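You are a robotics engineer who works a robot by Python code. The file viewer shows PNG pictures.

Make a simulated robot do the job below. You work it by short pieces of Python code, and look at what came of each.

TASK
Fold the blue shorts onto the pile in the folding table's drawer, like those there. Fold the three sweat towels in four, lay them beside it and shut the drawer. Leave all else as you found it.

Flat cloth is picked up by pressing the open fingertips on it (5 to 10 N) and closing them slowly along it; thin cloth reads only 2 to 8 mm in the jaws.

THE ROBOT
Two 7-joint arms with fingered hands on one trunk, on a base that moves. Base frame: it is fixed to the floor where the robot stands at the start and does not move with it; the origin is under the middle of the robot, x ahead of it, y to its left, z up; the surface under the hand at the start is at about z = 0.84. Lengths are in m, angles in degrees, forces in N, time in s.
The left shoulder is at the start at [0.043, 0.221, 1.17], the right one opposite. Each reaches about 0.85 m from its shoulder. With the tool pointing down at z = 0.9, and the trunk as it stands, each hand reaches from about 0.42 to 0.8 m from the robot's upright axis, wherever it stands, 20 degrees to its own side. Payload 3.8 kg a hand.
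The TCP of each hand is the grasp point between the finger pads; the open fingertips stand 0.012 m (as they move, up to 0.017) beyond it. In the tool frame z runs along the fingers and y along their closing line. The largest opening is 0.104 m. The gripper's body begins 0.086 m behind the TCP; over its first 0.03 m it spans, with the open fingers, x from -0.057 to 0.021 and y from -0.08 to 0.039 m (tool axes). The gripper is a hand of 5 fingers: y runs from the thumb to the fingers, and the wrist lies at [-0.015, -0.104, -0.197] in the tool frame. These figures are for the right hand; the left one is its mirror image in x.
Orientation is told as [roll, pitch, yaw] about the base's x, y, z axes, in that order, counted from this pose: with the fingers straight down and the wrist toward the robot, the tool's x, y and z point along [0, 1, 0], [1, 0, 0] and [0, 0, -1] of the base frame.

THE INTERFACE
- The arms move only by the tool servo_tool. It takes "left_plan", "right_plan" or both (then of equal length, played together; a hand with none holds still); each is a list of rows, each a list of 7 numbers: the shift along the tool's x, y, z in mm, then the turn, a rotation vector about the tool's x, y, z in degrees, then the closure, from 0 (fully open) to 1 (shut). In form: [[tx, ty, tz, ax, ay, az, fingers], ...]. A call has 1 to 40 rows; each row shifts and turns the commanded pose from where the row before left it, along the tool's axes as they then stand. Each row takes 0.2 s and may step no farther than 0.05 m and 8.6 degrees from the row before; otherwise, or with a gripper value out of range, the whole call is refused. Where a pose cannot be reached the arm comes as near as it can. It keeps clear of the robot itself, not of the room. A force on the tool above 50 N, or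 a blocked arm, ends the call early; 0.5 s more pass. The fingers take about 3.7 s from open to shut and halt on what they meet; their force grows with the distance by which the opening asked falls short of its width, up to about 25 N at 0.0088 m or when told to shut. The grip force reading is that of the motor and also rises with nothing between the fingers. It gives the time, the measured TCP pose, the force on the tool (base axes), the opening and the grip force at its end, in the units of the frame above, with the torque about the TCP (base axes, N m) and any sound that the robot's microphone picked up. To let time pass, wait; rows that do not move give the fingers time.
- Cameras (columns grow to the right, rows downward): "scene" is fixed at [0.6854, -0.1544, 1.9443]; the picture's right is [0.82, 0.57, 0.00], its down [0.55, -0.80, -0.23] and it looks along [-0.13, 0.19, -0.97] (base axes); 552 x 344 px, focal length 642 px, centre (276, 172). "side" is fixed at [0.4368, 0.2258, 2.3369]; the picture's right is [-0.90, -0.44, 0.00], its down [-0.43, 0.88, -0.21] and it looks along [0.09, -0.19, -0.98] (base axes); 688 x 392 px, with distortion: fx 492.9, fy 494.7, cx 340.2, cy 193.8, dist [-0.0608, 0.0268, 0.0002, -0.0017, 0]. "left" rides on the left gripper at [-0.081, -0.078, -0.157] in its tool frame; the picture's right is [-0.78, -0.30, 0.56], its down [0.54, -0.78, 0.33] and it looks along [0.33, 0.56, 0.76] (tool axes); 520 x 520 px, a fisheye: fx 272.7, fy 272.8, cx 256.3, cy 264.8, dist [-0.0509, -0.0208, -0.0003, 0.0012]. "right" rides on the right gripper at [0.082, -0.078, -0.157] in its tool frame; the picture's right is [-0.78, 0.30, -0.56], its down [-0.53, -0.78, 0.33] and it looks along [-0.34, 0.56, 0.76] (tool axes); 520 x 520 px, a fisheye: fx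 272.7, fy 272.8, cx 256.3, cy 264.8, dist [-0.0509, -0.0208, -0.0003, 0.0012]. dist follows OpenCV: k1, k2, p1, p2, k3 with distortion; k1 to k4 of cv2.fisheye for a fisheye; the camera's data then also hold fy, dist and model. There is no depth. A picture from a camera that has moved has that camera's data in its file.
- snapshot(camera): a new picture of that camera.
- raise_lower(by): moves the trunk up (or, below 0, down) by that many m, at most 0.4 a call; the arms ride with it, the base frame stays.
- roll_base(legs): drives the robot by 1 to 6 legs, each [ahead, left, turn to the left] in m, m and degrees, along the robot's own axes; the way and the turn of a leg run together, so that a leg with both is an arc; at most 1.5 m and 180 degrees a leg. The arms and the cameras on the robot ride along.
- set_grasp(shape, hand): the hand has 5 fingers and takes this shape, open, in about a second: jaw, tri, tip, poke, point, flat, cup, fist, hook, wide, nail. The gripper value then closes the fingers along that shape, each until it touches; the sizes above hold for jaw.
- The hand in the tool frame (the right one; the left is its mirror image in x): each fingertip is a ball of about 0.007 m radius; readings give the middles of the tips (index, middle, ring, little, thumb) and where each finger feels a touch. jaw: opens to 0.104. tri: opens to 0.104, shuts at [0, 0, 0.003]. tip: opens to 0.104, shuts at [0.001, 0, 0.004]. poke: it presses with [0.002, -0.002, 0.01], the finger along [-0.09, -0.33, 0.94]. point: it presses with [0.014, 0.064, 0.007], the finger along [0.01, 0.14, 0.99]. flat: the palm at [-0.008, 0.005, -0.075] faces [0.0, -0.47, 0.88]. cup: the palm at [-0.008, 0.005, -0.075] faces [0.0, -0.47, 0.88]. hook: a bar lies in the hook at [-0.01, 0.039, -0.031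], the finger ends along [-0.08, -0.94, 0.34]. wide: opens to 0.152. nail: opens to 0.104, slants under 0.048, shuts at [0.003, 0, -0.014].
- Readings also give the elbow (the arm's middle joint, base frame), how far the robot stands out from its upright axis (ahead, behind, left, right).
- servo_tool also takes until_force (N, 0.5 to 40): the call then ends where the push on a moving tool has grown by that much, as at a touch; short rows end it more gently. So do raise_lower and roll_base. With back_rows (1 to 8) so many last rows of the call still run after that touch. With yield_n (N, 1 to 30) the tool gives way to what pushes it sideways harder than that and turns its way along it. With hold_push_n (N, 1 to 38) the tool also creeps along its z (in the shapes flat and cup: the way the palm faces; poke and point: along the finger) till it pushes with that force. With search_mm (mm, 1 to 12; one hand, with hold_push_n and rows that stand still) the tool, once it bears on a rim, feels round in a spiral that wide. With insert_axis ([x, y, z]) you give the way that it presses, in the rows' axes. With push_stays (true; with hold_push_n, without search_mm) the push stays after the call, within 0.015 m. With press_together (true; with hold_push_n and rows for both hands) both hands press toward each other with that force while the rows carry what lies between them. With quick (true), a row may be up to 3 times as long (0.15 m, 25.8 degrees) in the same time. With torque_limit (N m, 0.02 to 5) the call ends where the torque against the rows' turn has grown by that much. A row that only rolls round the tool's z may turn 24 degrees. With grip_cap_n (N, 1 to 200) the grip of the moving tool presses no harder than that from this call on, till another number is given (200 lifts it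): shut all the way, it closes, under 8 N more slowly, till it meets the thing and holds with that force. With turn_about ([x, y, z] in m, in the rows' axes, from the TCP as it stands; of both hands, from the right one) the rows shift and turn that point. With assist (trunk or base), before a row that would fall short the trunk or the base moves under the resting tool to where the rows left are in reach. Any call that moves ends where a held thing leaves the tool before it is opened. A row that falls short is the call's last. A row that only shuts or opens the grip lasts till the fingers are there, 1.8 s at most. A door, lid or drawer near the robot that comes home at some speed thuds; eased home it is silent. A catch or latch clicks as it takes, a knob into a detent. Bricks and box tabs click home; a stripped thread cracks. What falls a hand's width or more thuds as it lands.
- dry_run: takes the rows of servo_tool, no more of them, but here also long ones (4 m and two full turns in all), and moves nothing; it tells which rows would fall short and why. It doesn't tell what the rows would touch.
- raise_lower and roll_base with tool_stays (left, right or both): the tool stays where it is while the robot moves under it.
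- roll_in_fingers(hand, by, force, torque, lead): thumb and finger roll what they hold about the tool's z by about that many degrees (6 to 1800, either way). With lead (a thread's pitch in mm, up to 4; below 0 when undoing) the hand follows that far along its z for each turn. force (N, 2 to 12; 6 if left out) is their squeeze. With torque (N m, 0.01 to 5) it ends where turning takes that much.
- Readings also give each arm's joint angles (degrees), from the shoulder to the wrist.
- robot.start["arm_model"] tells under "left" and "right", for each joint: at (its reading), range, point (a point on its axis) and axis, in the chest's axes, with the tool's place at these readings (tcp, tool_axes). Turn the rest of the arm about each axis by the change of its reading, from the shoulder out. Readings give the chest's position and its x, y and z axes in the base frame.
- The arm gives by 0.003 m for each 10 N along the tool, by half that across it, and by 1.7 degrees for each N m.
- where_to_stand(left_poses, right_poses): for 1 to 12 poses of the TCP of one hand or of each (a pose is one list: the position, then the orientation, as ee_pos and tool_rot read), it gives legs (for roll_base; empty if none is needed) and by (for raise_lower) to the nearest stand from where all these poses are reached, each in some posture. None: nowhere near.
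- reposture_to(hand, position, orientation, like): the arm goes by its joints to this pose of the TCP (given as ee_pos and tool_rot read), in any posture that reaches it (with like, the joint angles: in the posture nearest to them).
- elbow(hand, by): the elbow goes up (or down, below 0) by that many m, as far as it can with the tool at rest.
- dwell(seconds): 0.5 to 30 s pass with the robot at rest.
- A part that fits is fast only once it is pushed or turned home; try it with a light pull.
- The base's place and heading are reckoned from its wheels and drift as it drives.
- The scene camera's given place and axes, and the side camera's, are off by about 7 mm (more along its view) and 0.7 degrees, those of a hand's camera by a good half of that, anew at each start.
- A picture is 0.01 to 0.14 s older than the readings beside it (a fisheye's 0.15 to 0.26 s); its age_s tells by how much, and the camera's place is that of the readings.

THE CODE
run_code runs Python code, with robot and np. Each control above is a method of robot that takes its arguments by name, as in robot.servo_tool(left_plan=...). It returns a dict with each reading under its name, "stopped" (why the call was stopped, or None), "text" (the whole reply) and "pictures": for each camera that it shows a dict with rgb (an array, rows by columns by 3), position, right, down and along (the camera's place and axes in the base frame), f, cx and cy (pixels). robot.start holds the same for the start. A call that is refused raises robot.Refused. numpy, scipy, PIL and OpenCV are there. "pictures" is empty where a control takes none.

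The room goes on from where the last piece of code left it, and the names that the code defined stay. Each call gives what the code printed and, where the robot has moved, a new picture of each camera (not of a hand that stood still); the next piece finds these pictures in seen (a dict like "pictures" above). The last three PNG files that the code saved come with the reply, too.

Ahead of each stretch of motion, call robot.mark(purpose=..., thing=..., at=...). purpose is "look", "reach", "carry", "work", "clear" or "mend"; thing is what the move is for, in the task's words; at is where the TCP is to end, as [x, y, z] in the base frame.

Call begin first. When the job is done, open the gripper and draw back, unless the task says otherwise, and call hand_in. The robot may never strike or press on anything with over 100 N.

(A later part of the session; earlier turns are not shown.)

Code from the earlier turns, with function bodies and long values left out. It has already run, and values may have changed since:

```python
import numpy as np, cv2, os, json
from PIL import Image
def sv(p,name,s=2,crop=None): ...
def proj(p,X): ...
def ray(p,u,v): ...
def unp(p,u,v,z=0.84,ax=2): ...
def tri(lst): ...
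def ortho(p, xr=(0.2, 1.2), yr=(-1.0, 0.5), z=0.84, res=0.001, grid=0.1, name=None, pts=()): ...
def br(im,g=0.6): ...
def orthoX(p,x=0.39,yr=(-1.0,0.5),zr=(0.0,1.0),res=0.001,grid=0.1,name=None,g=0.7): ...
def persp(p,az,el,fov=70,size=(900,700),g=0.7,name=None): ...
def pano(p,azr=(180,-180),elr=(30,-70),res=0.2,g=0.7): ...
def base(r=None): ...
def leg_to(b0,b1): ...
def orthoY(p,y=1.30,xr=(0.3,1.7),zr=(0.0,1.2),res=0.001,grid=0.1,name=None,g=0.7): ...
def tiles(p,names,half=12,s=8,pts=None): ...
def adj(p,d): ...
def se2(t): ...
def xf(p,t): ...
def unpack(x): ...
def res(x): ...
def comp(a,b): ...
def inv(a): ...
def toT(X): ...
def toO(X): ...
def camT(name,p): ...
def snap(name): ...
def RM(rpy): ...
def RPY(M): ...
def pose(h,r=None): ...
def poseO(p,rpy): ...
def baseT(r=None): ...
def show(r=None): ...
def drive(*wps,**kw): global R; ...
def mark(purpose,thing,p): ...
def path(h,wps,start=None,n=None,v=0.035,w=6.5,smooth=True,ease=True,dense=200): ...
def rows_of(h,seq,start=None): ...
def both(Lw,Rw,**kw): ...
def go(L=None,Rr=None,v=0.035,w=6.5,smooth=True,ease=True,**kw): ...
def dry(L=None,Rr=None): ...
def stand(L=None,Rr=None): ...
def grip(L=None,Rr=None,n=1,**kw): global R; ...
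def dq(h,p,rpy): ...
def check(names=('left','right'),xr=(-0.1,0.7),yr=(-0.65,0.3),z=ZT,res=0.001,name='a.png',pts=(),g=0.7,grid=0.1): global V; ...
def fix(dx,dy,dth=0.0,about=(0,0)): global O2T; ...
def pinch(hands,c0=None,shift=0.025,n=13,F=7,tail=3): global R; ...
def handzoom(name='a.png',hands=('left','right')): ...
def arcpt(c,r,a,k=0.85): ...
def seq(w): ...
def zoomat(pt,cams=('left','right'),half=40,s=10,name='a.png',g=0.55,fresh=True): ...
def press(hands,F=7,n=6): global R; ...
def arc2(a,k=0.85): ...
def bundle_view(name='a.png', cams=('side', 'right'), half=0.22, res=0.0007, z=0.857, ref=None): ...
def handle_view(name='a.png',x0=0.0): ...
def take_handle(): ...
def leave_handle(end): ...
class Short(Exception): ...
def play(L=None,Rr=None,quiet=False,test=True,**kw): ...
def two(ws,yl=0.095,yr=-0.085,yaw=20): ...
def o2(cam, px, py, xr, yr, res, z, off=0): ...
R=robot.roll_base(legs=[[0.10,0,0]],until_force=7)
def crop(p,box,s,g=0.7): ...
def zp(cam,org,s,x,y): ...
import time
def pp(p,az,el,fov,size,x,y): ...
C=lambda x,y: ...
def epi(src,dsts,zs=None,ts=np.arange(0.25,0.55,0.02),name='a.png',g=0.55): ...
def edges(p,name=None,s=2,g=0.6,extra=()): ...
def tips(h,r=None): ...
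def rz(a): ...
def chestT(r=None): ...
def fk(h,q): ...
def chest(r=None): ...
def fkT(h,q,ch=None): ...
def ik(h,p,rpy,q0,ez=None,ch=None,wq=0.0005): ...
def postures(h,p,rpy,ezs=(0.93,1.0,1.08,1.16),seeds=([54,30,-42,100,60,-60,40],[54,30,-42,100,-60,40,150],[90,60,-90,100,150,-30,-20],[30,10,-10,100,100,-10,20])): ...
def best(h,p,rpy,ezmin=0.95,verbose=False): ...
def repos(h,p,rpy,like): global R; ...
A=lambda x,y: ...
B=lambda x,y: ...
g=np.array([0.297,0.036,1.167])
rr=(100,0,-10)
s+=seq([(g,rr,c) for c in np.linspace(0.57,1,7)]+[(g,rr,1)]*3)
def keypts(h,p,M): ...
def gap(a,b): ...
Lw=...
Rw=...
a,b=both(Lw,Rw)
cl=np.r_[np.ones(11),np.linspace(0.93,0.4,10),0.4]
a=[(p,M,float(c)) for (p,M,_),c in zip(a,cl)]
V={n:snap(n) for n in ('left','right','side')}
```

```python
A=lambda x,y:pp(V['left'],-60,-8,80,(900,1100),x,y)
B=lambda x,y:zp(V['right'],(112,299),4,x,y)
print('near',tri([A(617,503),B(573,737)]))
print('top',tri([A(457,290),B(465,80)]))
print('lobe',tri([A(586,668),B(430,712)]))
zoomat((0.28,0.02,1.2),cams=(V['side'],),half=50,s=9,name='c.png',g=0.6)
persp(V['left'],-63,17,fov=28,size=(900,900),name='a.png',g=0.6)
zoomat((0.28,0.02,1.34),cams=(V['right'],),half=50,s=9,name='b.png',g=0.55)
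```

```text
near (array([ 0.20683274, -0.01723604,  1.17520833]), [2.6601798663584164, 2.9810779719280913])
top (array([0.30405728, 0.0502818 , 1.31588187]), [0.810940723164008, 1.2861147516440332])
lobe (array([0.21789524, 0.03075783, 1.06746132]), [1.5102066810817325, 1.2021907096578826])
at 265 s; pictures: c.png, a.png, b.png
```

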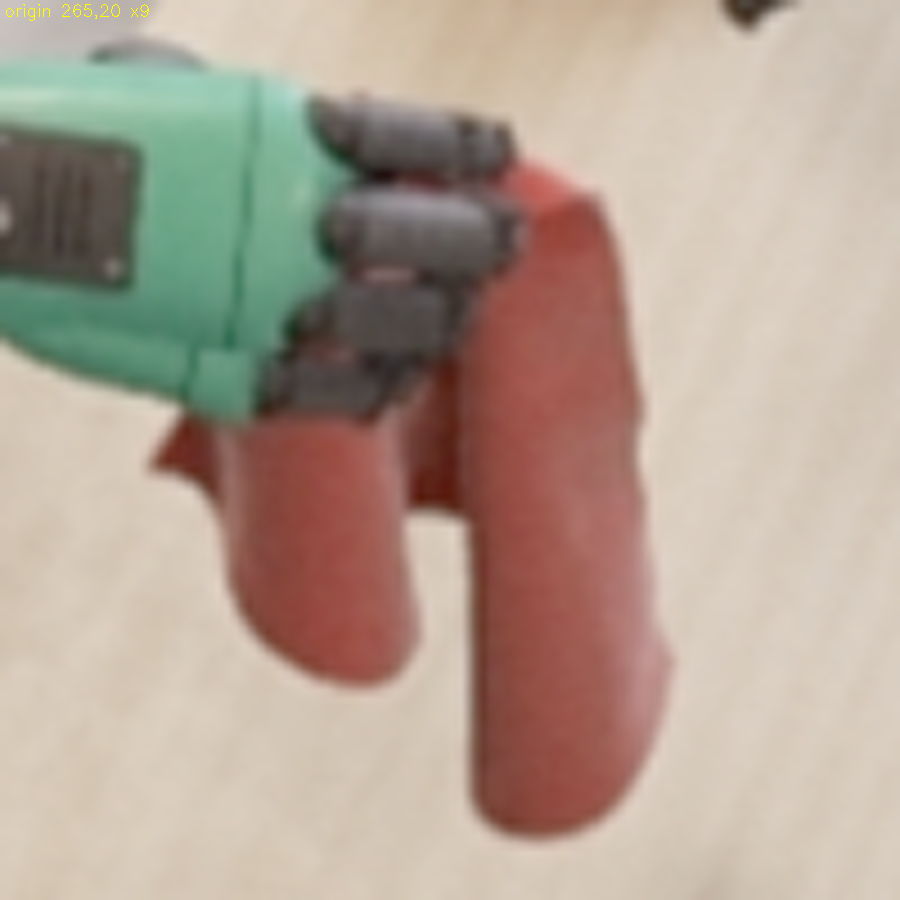

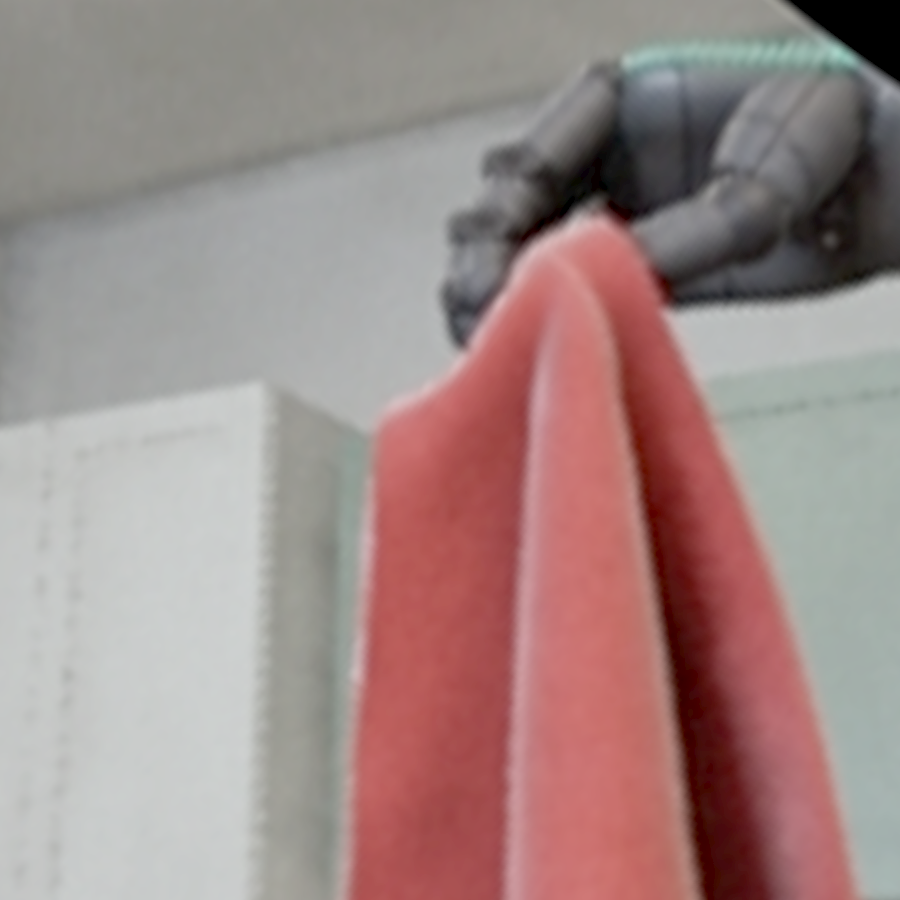

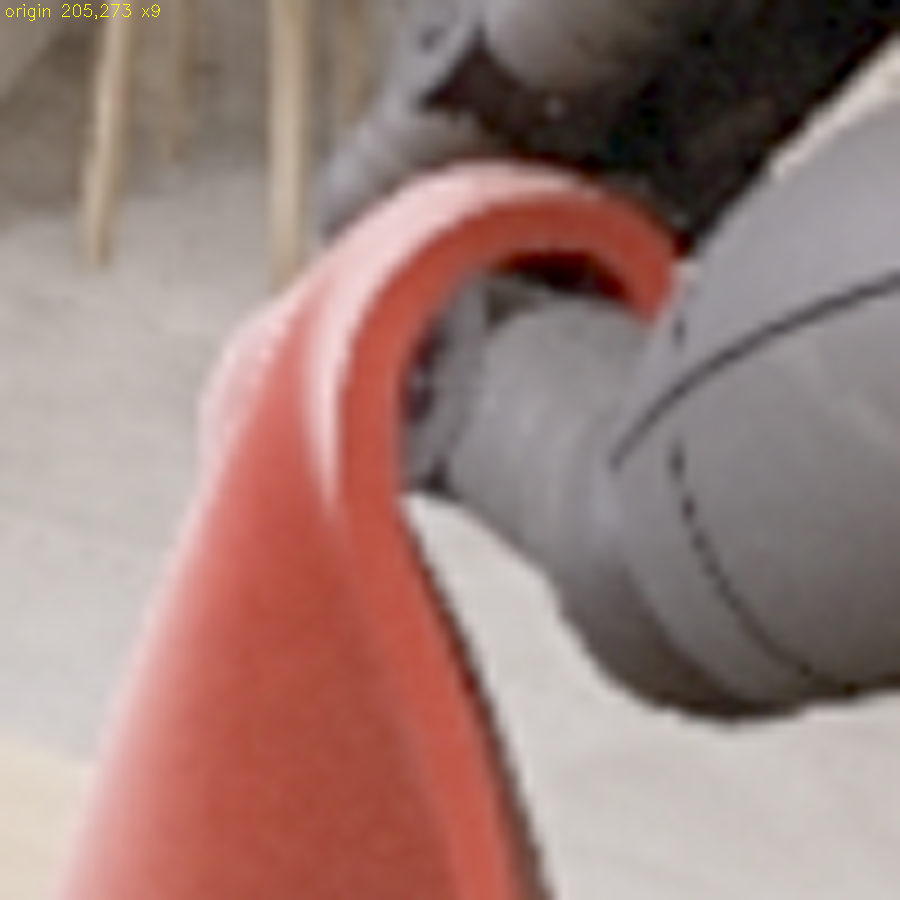

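```python
C=lambda x,y:zp(V['side'],(265,20),9,x,y)
print('far',tri([A(441,665),C(672,660)]))
print('top',tri([A(457,290),C(600,195)]))
print('near',tri([A(617,503),C(150,467)]),tri([A(617,503),C(150,467),B(573,737)]))
for y in (0.0,0.03,0.06): print(unp(*A(475,780),y,ax=1).round(3))
persp(V['left'],-63,-24,fov=35,size=(900,900),name='a.png',g=0.6)
```

```text
far (array([0.32750301, 0.04650132, 1.05392979]), [4.078007496912869, 2.2402058364730943])
top (array([0.3091459 , 0.04792126, 1.31825482]), [1.8025062964462064, 1.1100885468341761])
near (array([ 0.20487649, -0.013989  ,  1.17743869]), [3.3272804575928605, 2.0819689635189444]) (array([ 0.20423557, -0.01595086,  1.17741094]), [3.98856260229895, 1.8226166671379243, 2.2404618177782445])
[0.315 0.    0.94 ]
[0.299 0.03  0.96 ]
[0.284 0.06  0.981]
at 265 s; pictures: a.png
```

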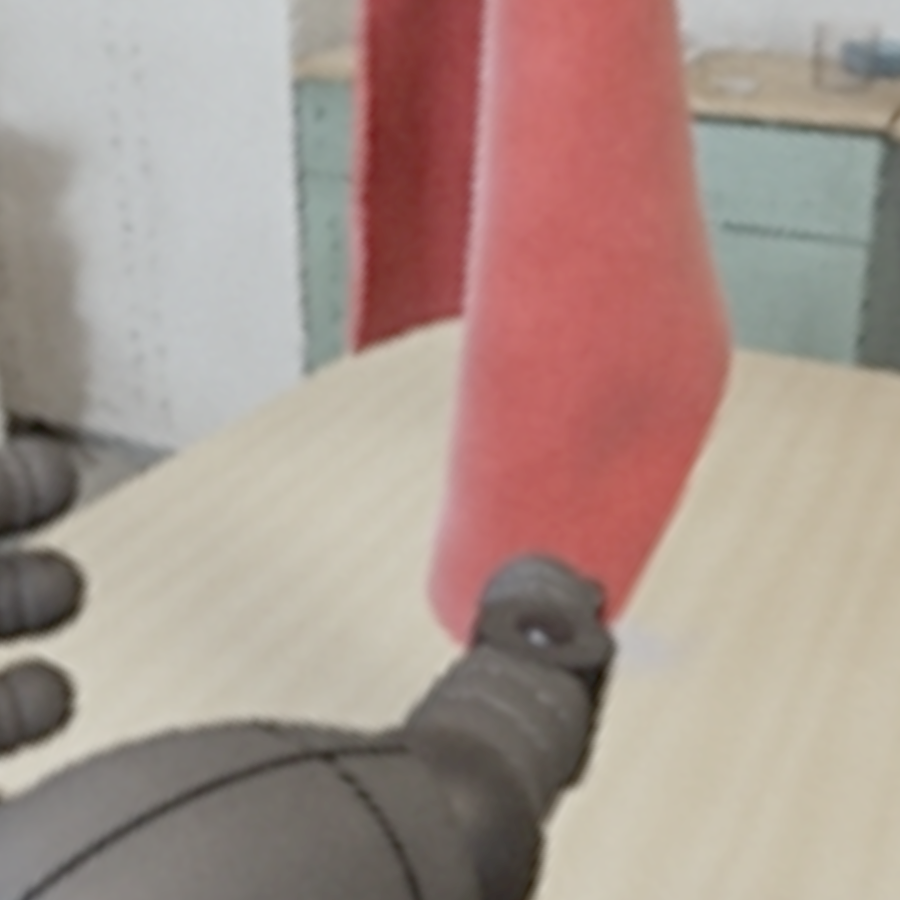

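```python
for x,y in [(150,467),(200,485),(222,510),(240,610),(350,688),(418,640)]: print(unp(*C(x,y),1.17).round(3))
for x,y in [(573,737),(585,690),(650,672),(718,600)]: print('B',unp(*B(x,y),1.172).round(3))
pr=pose('right')[0]; c0=np.array([0.206,-0.016,1.176])
for yw,P in [(-40,(0.33,0.02,1.30)),(-50,(0.33,0.0,1.30))]:
    c=np.array(P)+rz(yw)@(c0-pr); print(yw,c.round(3),dq('right',P,(38,-25,yw)))
    for ly in (25,40):
        print('  left',ly,dq('left',c+[0.01,-0.01,0.015],(-85,0,ly)),best('left',c+[0.01,-0.01,0.015],(-85,0,ly)))
```

```text
[ 0.197 -0.012  1.17 ]
[ 0.212 -0.01   1.17 ]
[ 0.222 -0.014  1.17 ]
[ 0.241 -0.039  1.17 ]
[ 0.279 -0.045  1.17 ]
[ 0.29  -0.024  1.17 ]
B [ 0.204 -0.018  1.172]
B [ 0.22  -0.017  1.172]
B [ 0.231 -0.032  1.172]
B [ 0.261 -0.044  1.172]
-40 [0.25  0.039 1.126] every row is in reach
  left 25 every row is in reach (25, [58, 33, -54, 119, 5, -49, 140], [-0.05, 0.44, 1.02])
  left 40 every row is in reach (24, [44, 14, -45, 120, -16, -66, 130], [-0.07, 0.35, 0.95])
-50 [0.255 0.033 1.126] every row is in reach
  left 25 every row is in reach (26, [58, 32, -54, 117, 5, -49, 140], [-0.05, 0.43, 1.02])
  left 40 every row is in reach (25, [44, 12, -45, 118, -16, -65, 130], [-0.07, 0.34, 0.95])
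at 270 s; pictures: scene, side
```

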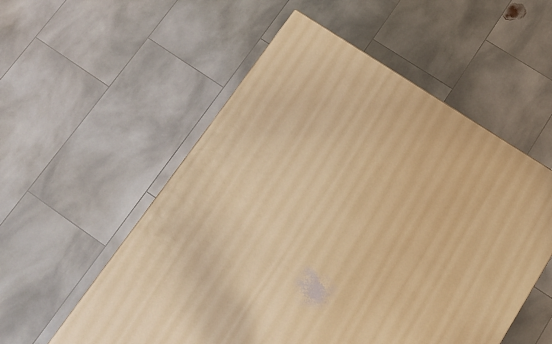

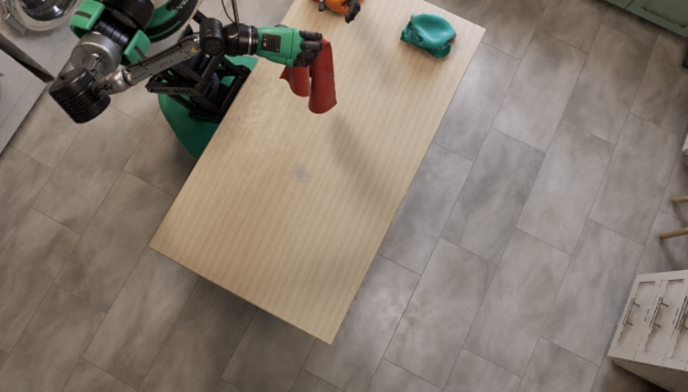

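```python
P=np.array((0.33,0.01,1.31)); c=P+rz(-45)@(c0-pr); lr=(-85,0,25); M=RM(lr)
pre=c+[0,0,0.013]-0.04*M[:,2]; print(c,pre)
mark('reach','red sweat towel',pre)
go(L=[(pre,lr,0.5)],Rr=[(P,(38,-25,-45),1)],w=4,v=0.02)
time.sleep(2.5)
V={n:snap(n) for n in ('left','right','side')}
zoomat(c,cams=(V['left'],V['right']),half=75,s=6,name='a.png',g=0.55)
```

```text
[0.25217455 0.03608153 1.1362    ] [0.23533415 0.07219589 1.15268623]
Traceback (most recent call last):
  File "code102", line 4, in <module>
    go(L=[(pre,lr,0.5)],Rr=[(P,(38,-25,-45),1)],w=4,v=0.02)
    ~~^^^^^^^^^^^^^^^^^^^^^^^^^^^^^^^^^^^^^^^^^^^^^^^^^^^^^
  File "code19", line 92, in go
    return play(a,b,**kw)
  File "code64", line 17, in play
    if 'fall short' in t: raise Short(t[:900])
                          ^^^^^^^^^^^^^^^^^^^^
Short: left hand would fall short: row 13, 14 (row 13: joint 3, 5 at its end (1 is at the shoulder); short by 0.008 m and 1.0 degrees; another posture of the arm reaches the last pose; with assist the robot looks for a place from which the rows are in reach)
left fingertips at the last pose, as now bent (base frame): [[0.738, -0.31, 1.159], [0.739, -0.311, 1.142], [0.741, -0.315, 1.125], [0.744, -0.329, 1.111], [0.81, -0.282, 1.152]]
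right fingertips at the last pose, as now bent (base frame): [[0.672, -0.231, 1.315], [0.68, -0.221, 1.306], [0.692, -0.21, 1.297], [0.705, -0.196, 1.298], [0.684, -0.234, 1.309]]
at 270 s; pictures: scene, side
```

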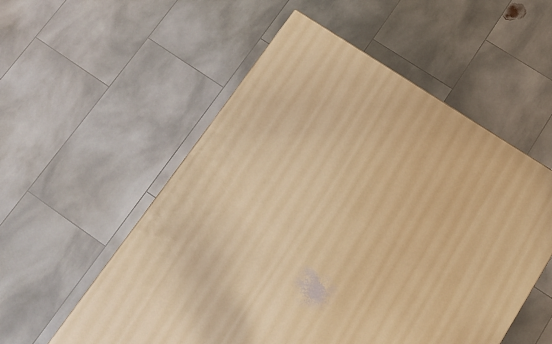

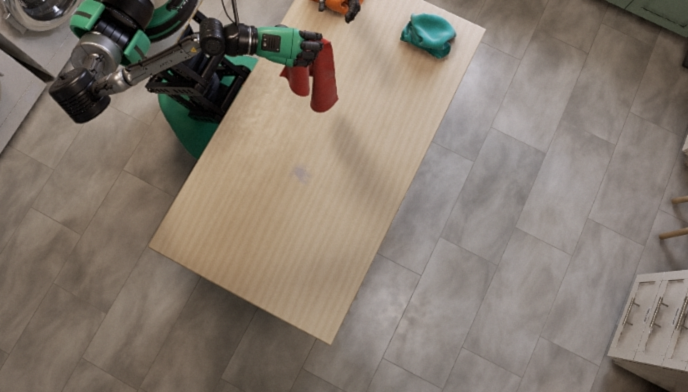

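```python
def tryp(Lw=None,Rw=None,**k):
    if Lw and Rw: a,b=both(Lw,Rw,**k)
    else: a=path('left',Lw,**k) if Lw else None; b=path('right',Rw,**k) if Rw else None
    pl={}
    if a: pl['left_plan']=rows_of('left',a)
    if b: pl['right_plan']=rows_of('right',b)
    t=robot.dry_run(**pl)['text']; return len(a or b),' | '.join(l[:230] for l in t.split('\n') if 'fingertips' not in l)
for lr,mid in [((-85,0,25),((0.22,0.15,1.14),(-65,0,0),0.5)),((-70,0,25),((0.22,0.15,1.14),(-62,0,5),0.5)),((-70,0,25),None),((-60,0,25),None),((-75,0,15),None)]:
    M=RM(lr); g=c+[0,0,0.013]; pre=g-0.04*M[:,2]
    Lw=([mid] if mid else [])+[(pre,lr,0.5),(g+0.02*M[:,2],lr,0.5)]
    print(lr,mid,tryp(Lw,[(P,(38,-25,-45),1)],w=5,v=0.025))
```

```text
(-85, 0, 25) ((0.22, 0.15, 1.14), (-65, 0, 0), 0.5) (17, 'every row is in reach')
(-70, 0, 25) ((0.22, 0.15, 1.14), (-62, 0, 5), 0.5) (15, 'every row is in reach')
(-70, 0, 25) None (13, 'every row is in reach')
(-60, 0, 25) None (13, 'every row is in reach')
(-75, 0, 15) None (12, 'every row is in reach')
at 273 s; pictures: scene, side
```

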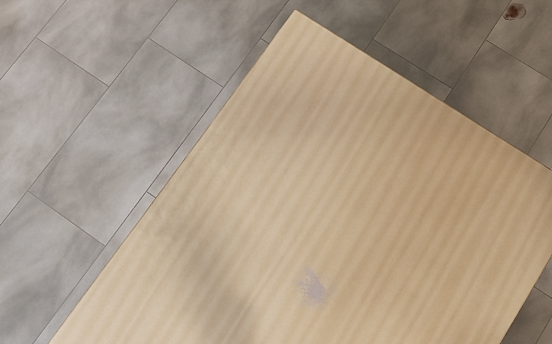

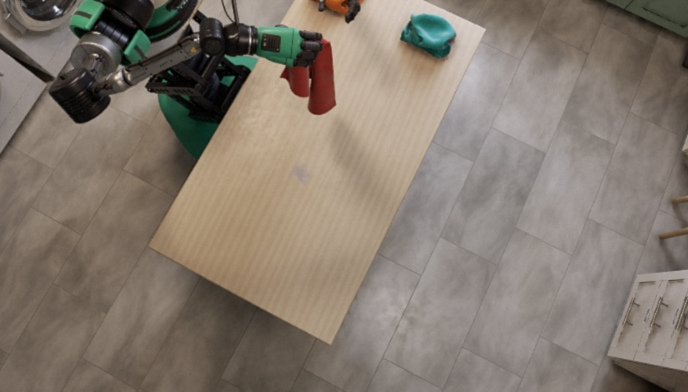

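```python
lr=(-75,0,22); M=RM(lr); pre=c+[0,0,0.013]-0.045*M[:,2]
mark('reach','red sweat towel',pre)
go(L=[((0.22,0.15,1.14),(-68,0,7),0.5),(pre,lr,0.5)],Rr=[(P,(38,-25,-45),1)],w=4,v=0.02)
time.sleep(2.5)
V={n:snap(n) for n in ('left','right','side')}
zoomat(c,cams=(V['left'],V['right']),half=75,s=6,name='a.png',g=0.55)
```

```text
L [0.2359, 0.0768, 1.1617] [-75.2, 0.0, 21.9] F [0.3, 0.0, -0.4] w 0.0524 g 0.1 q [90, 53, -78, 126, 26, -45, 148] el [-0.07, 0.52, 1.15]
R [0.331, 0.01, 1.3103] [37.8, -25.2, -45.1] F [-1.8, -0.3, 0.3] w 0.0023 g 24.7 q [149, 24, -117, 91, 65, -71, 120] el [-0.07, -0.24, 1.38]
t 276.5 base [-0.299, 0.074, 0.75] chest [-0.297, 0.076, 1.174] trunk [-0.246, 0.211] STOP None
  >> left joints allow a turn about the tool's z of: [360.0, -140.0] | right joints allow a turn about the tool's z of: [90.0, -70.0]
at 279 s; pictures: scene, right, left, side, a.png
```

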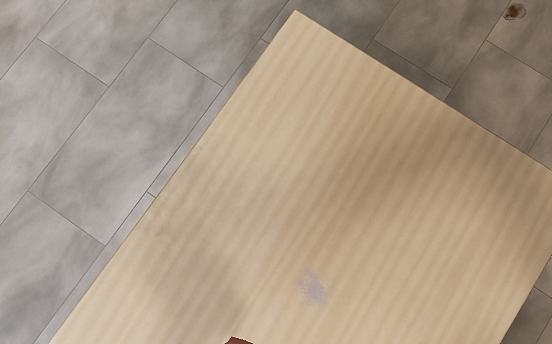

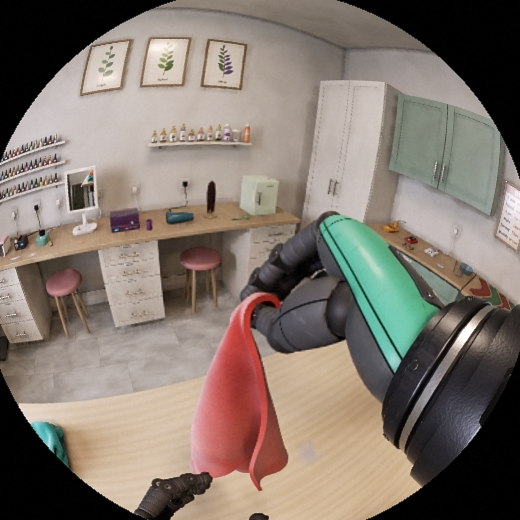

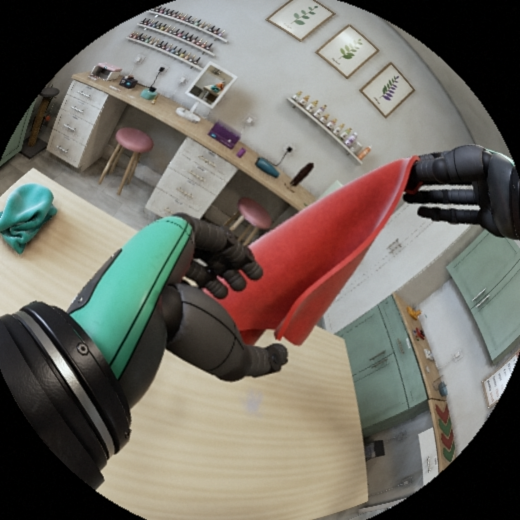

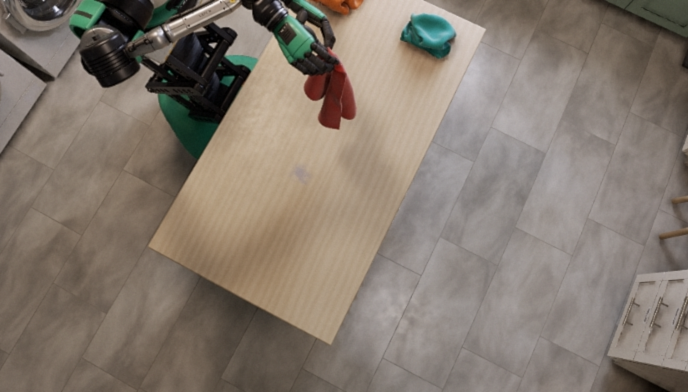

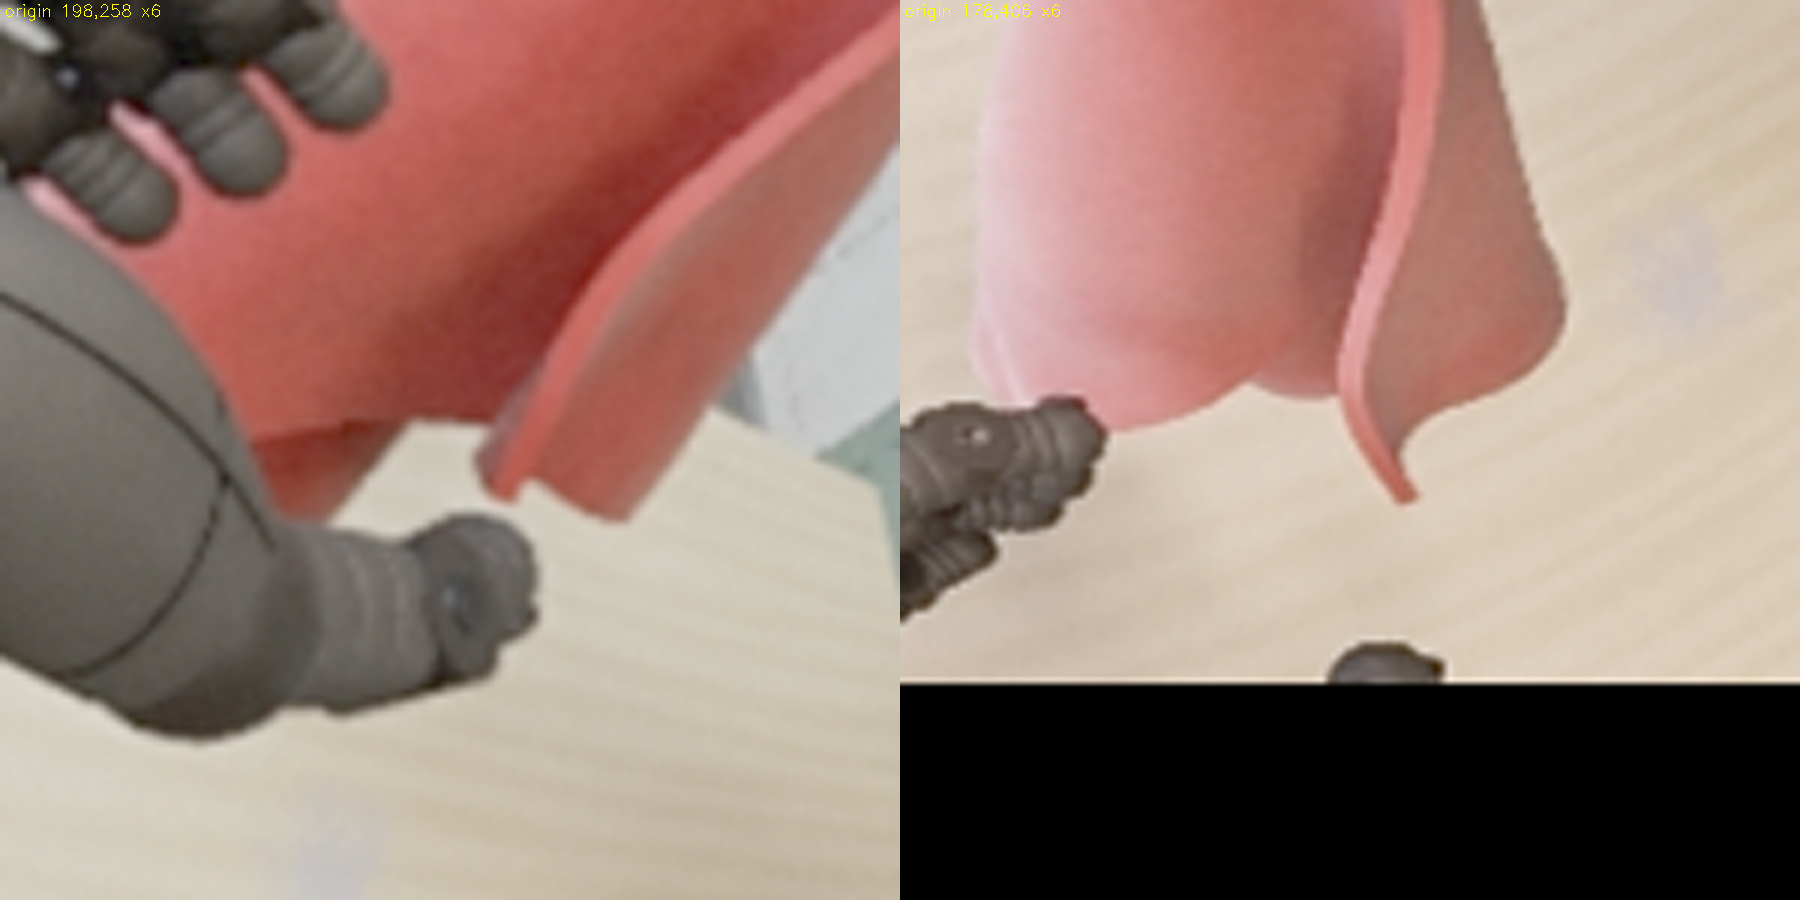

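```python
A=lambda x,y:zp(V['left'],(198,258),6,x,y)
B=lambda x,y:zp(V['right'],(178,406),6,x,y)
print('corner',tri([A(505,495),B(505,497)]))
print('edge',tri([A(600,290),B(455,350)]))
print('idx',(proj(V['right'],tips('left'))-[178,406]+0.5)*6)
print((proj(V['left'],tips('left'))-[198,258]+0.5)*6)
ims=[]
for i in range(6):
    p=snap('left'); ims.append(crop(p,(240,290,320,370),4)); time.sleep(0.17)
Image.fromarray(np.hstack(ims)).save('a.png')
```

```text
corner (array([0.23805366, 0.03608925, 1.14666407]), [1.0639780855492962, 0.8757217076929104])
edge (array([0.26590879, 0.03183088, 1.1645835 ]), [0.39340182227145915, 0.347169221936993])
idx [[151.31864292 432.11743324]
 [143.99368567 464.32555583]
 [115.37550401 500.06262241]
 [ 55.80205405 542.32598408]
 [466.64950444 675.08592802]]
[[315.10357011 108.27052443]
 [220.6454376  176.34938722]
 [106.08119567 226.88093989]
 [-28.16631986 241.86403135]
 [440.75367589 613.93570994]]
at 281 s; pictures: a.png
```

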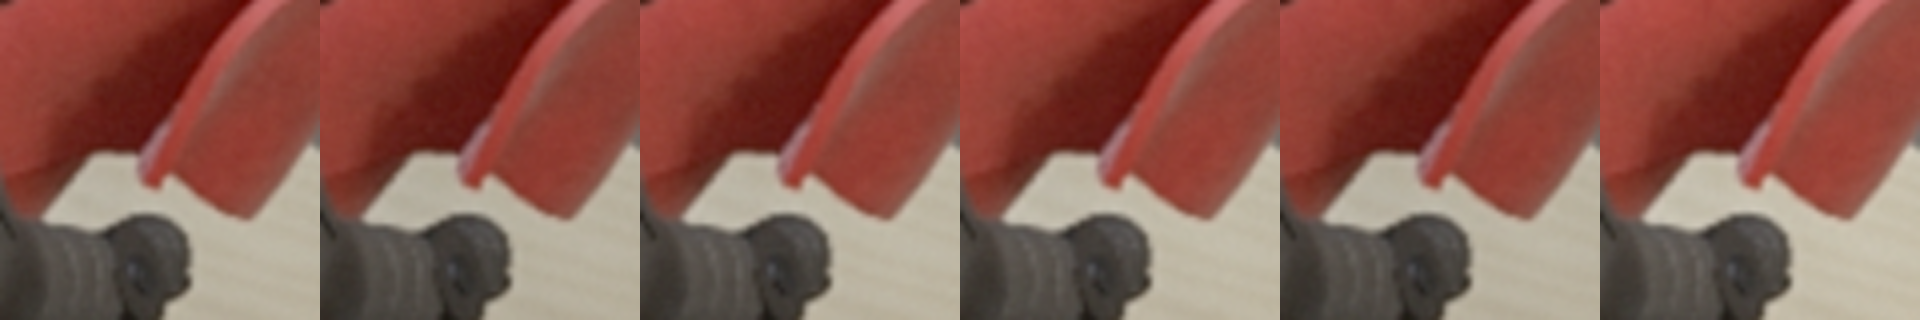

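```python
def curve3(Af,apts,Bf,bpts):
    bp=np.array(bpts,float); s=np.r_[0,np.cumsum(np.linalg.norm(np.diff(bp,axis=0),axis=1))]; t=np.linspace(0,s[-1],200)
    bb=np.stack([np.interp(t,s,bp[:,k]) for k in range(2)],1)
    for a in apts:
        rs=[tri([Af(*a),Bf(*b)]) for b in bb]; i=int(np.argmin([sum(r[1]) for r in rs])); print(a,bb[i].round(),rs[i][0].round(3),np.round(rs[i][1],1))
curve3(A,[(505,495),(535,425),(565,355),(610,280),(680,205),(780,125),(880,45)],B,[(505,497),(470,440),(452,385),(460,330),(490,240),(515,130),(525,0),(520,-200)])
print()
curve3(A,[(480,465),(530,483),(570,510),(625,520)],B,[(505,497),(500,450),(525,420),(590,395),(650,360),(668,310)])
```

```text
(505, 495) [497. 485.] [0.241 0.035 1.145] [0.1 0.1]
(535, 425) [477. 451.] [0.248 0.036 1.153] [0.1 0.1]
(565, 355) [459. 407.] [0.256 0.035 1.159] [0. 0.]
(610, 280) [516. 121.] [ 0.317 -0.013  1.129] [0. 0.]
(680, 205) [522.  42.] [ 0.327 -0.018  1.145] [0. 0.]
(780, 125) [522.  45.] [ 0.312 -0.005  1.179] [0. 0.]
(880, 45) [521.  56.] [0.298 0.007 1.208] [0. 0.]

(480, 465) [500. 450.] [0.25  0.031 1.137] [2.2 1.9]
(530, 483) [504. 484.] [0.24  0.035 1.15 ] [0. 0.]
(570, 510) [575. 401.] [0.252 0.011 1.135] [0. 0.]
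(625, 520) [623. 376.] [0.252 0.002 1.137] [0. 0.]
at 281 s; pictures: none, as the robot has not moved
```

```python
g=np.array([0.256,0.028,1.156]); lr=(-75,0,38)
mark('reach','red sweat towel',g)
s=path('left',[((0.238,0.047,1.157),(-75,0,33),0.5),(g,lr,0.55)],v=0.018,w=5)
s+=seq([(g,lr,c) for c in np.linspace(0.62,1,7)]+[(g,lr,1)]*2)
play(s,None)
print(R['left_fingertips'])
V={n:snap(n) for n in ('left','right','side')}
zoomat(g,cams=(V['left'],V['right']),half=75,s=6,name='a.png',g=0.5)
```

```text
L [0.2555, 0.0279, 1.1553] [-74.9, 0.1, 38.0] F [0.2, -0.1, -0.1] w 0.0068 g 24.8 q [85, 33, -75, 120, 12, -74, 154] el [-0.01, 0.43, 1.12]
R [0.3309, 0.0102, 1.3103] [37.8, -25.3, -45.1] F [-2.0, -0.2, -0.1] w 0.0023 g 25.2 q [149, 24, -117, 91, 65, -71, 120] el [-0.07, -0.24, 1.38]
t 286.5 base [-0.299, 0.074, 0.75] chest [-0.297, 0.076, 1.174] trunk [-0.246, 0.211] STOP None
  >> left_mean force: [-0.19, 0.13, -0.22] | right_mean force: [1.89, 0.14, 0.12] | left joints allow a turn about the tool's z of: [110.0, -90.0]
[[-0.0069, 0.0112, 0.0039], [0.0108, 0.0103, 0.002], [0.0275, 0.0075, -0.0007], [0.0415, 0.0098, -0.011], [-0.0001, -0.0003, -0.0003]]
at 287 s; pictures: scene, left, side, a.png
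```

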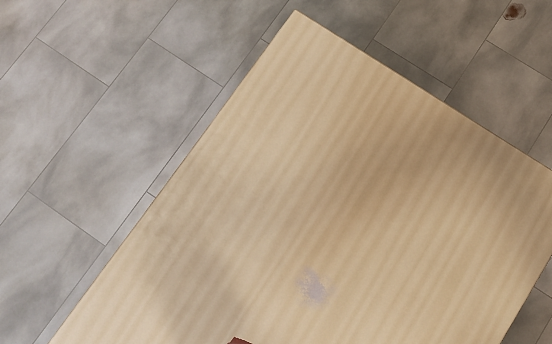

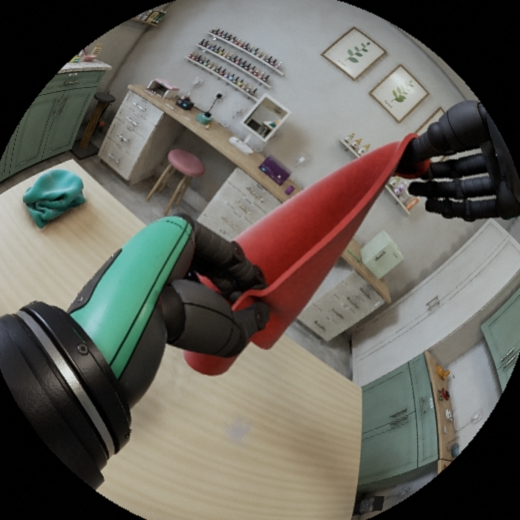

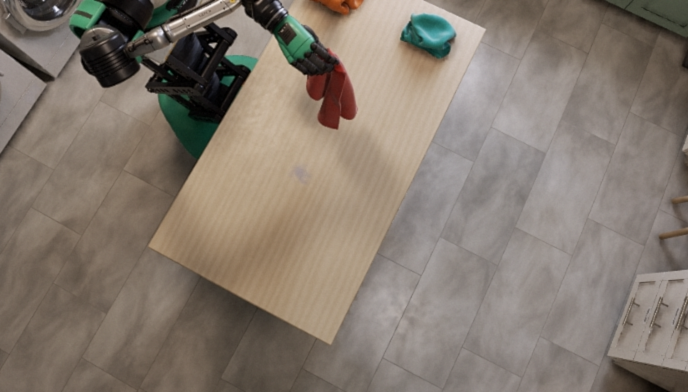

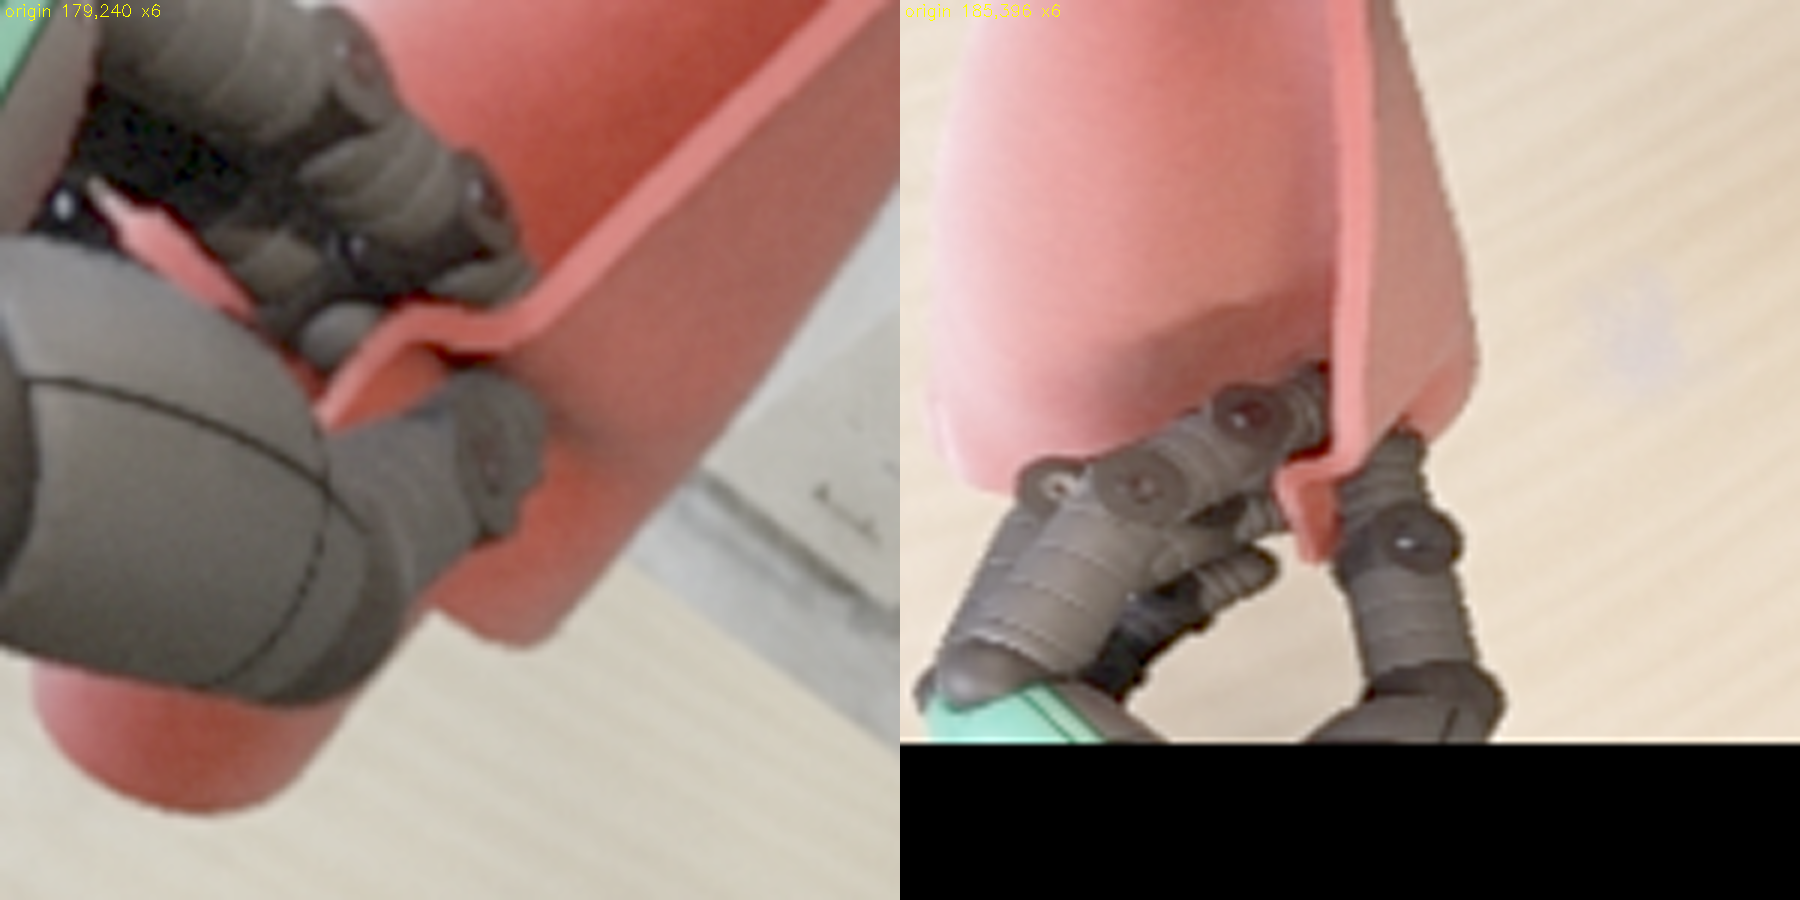

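```python
def arc2(pl1,rl,pr1,rr_,cl=(1,1),n=None,v=0.03,w=6):
    """both hands to new poses, the line between them turning at a smoothly changing length"""
    pl0,Ml=pose('left'); pr0,Mr=pose('right'); pl1=np.array(pl1,float); pr1=np.array(pr1,float)
    a,b=both([(pl1,rl,cl[0])],[(pr1,rr_,cl[1])],v=v,w=w); n=len(a)
    d0=pl0-pr0; d1=pl1-pr1; out=[[],[]]
    for x,y in zip(a,b):
        t=np.linalg.norm(x[0]-pl0)/np.linalg.norm(pl1-pl0)
        d=x[0]-y[0]; d=d/np.linalg.norm(d)*((1-t)*np.linalg.norm(d0)+t*np.linalg.norm(d1)); m=(x[0]+y[0])/2
        out[0].append((m+d/2,x[1],x[2])); out[1].append((m-d/2,y[1],y[2]))
    return out
a,b=arc2((0.24,0.165,1.22),(-22,-20,-5),(0.24,-0.017,1.22),(12,-20,8))
print(len(a),gap(a,b))
mark('work','red sweat towel',a[-1][0])
play(a,b)
time.sleep(1.0)
V={n:snap(n) for n in ('left','right','side')}
handzoom('a.png')
```

```text
14 ([0.14, 0.15, 0.16, 0.16, 0.16, 0.15, 0.15, 0.15, 0.15, 0.15, 0.15, 0.15, 0.15, 0.15], [0.17, 0.17, 0.17, 0.18, 0.18, 0.18, 0.18, 0.18, 0.18, 0.18, 0.18, 0.18, 0.18, 0.18])
L [0.2399, 0.1645, 1.2202] [-22.0, -20.1, -5.3] F [0.1, -0.2, -0.4] w 0.003 g 24.6 q [111, 54, -75, 112, 73, -61, 63] el [-0.08, 0.52, 1.22]
R [0.2388, -0.0171, 1.2203] [12.2, -20.0, 7.9] F [-0.3, -0.3, 0.1] w 0.0023 g 25.2 q [149, 51, -116, 113, 83, -50, 65] el [-0.12, -0.35, 1.32]
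t 290.4 base [-0.299, 0.074, 0.75] chest [-0.297, 0.076, 1.173] trunk [-0.246, 0.211] STOP None
  >> left joints allow a turn about the tool's z of: [190.0, -160.0] | right joints allow a turn about the tool's z of: [160.0, -180.0]
at 292 s; pictures: scene, right, left, side, a.png
```

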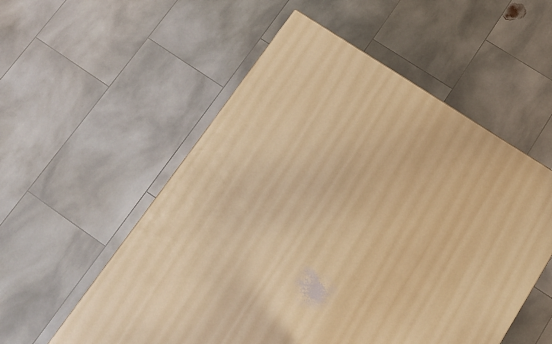

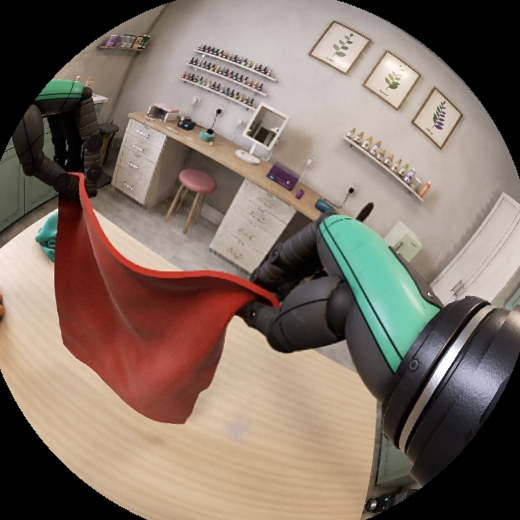

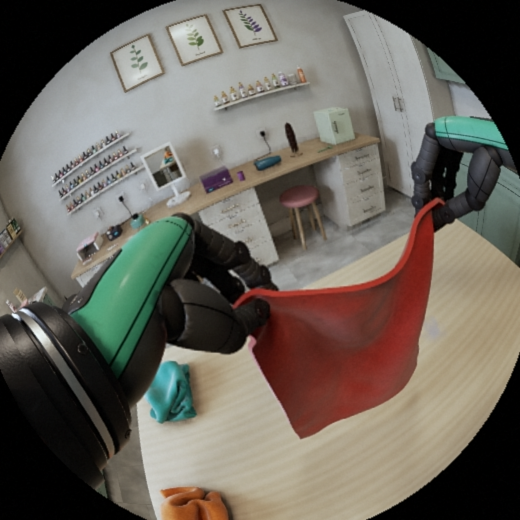

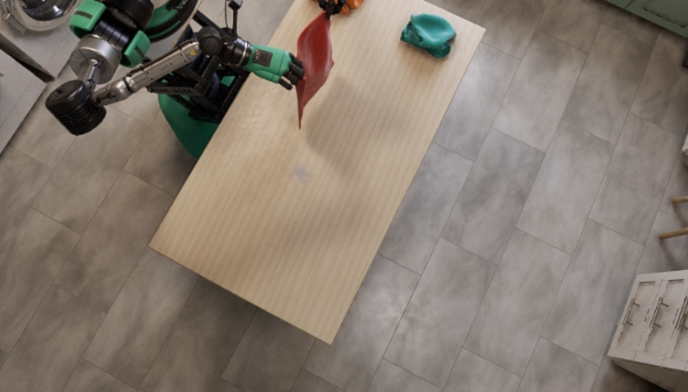

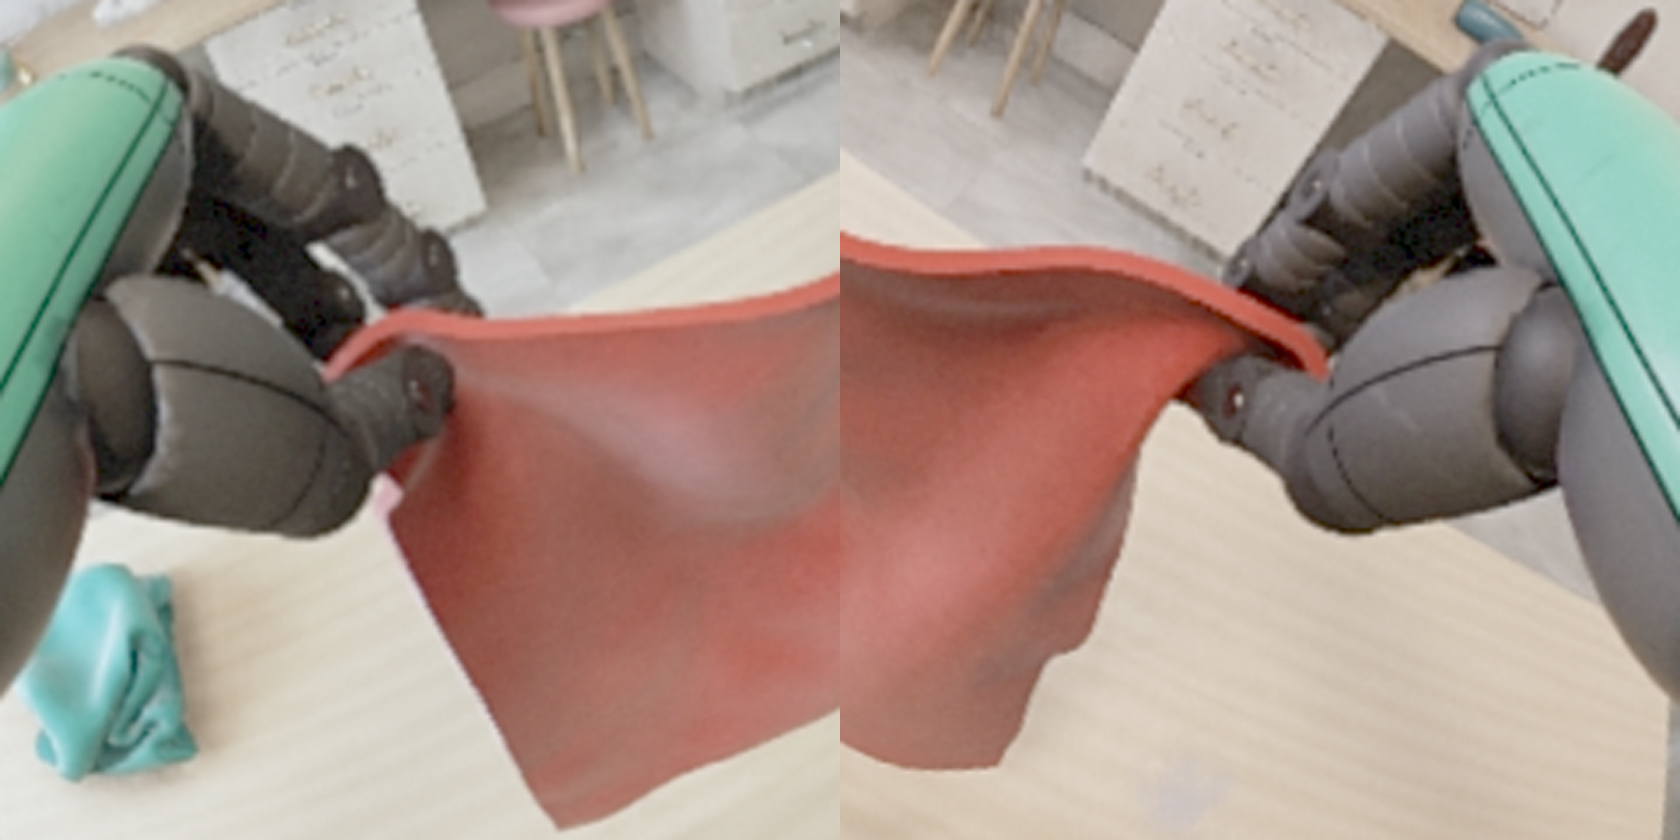

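```python
V={n:snap(n) for n in ('left','right','side')}
def front(p,x,yr,zr,res=0.0008,g=0.6):
    ys=np.arange(yr[1],yr[0],-res); zs=np.arange(zr[1],zr[0],-res); Z,Y=np.meshgrid(zs,ys,indexing='ij')
    uv=proj(p,np.stack([np.full_like(Z,x),Y,Z],-1)).astype(np.float32)
    im=br(cv2.remap(p['rgb'],uv[...,0],uv[...,1],cv2.INTER_CUBIC),g); ov=im.copy()
    for z in np.arange(np.ceil(zr[0]/0.05)*0.05,zr[1],0.05):
        r=int(round((zr[1]-z)/res)); cv2.line(ov,(0,r),(im.shape[1],r),(255,255,255),1); cv2.putText(im,'%.2f'%z,(2,r-2),0,0.45,(0,0,255),1); cv2.putText(ov,'%.2f'%z,(2,r-2),0,0.45,(0,0,255),1)
    for y in np.arange(np.ceil(yr[0]/0.05)*0.05,yr[1],0.05):
        c=int(round((yr[1]-y)/res)); cv2.line(ov,(c,0),(c,im.shape[0]),(255,255,255),1); cv2.putText(im,'%.2f'%y,(c+2,12),0,0.45,(0,0,255),1); cv2.putText(ov,'%.2f'%y,(c+2,12),0,0.45,(0,0,255),1)
    return cv2.addWeighted(ov,0.35,im,0.65,0)
Image.fromarray(np.hstack([cv2.resize(br(V[h]['rgb'][140:470,a:a+300],0.6),None,fx=3,fy=3,interpolation=cv2.INTER_CUBIC) for h,a in (('left',200),('right',20))])).save('a.png')
zoomat((0.24,0.07,1.1),cams=(V['side'],),half=70,s=7,name='b.png',g=0.6)
```

```text
at 295 s; pictures: a.png, b.png
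```

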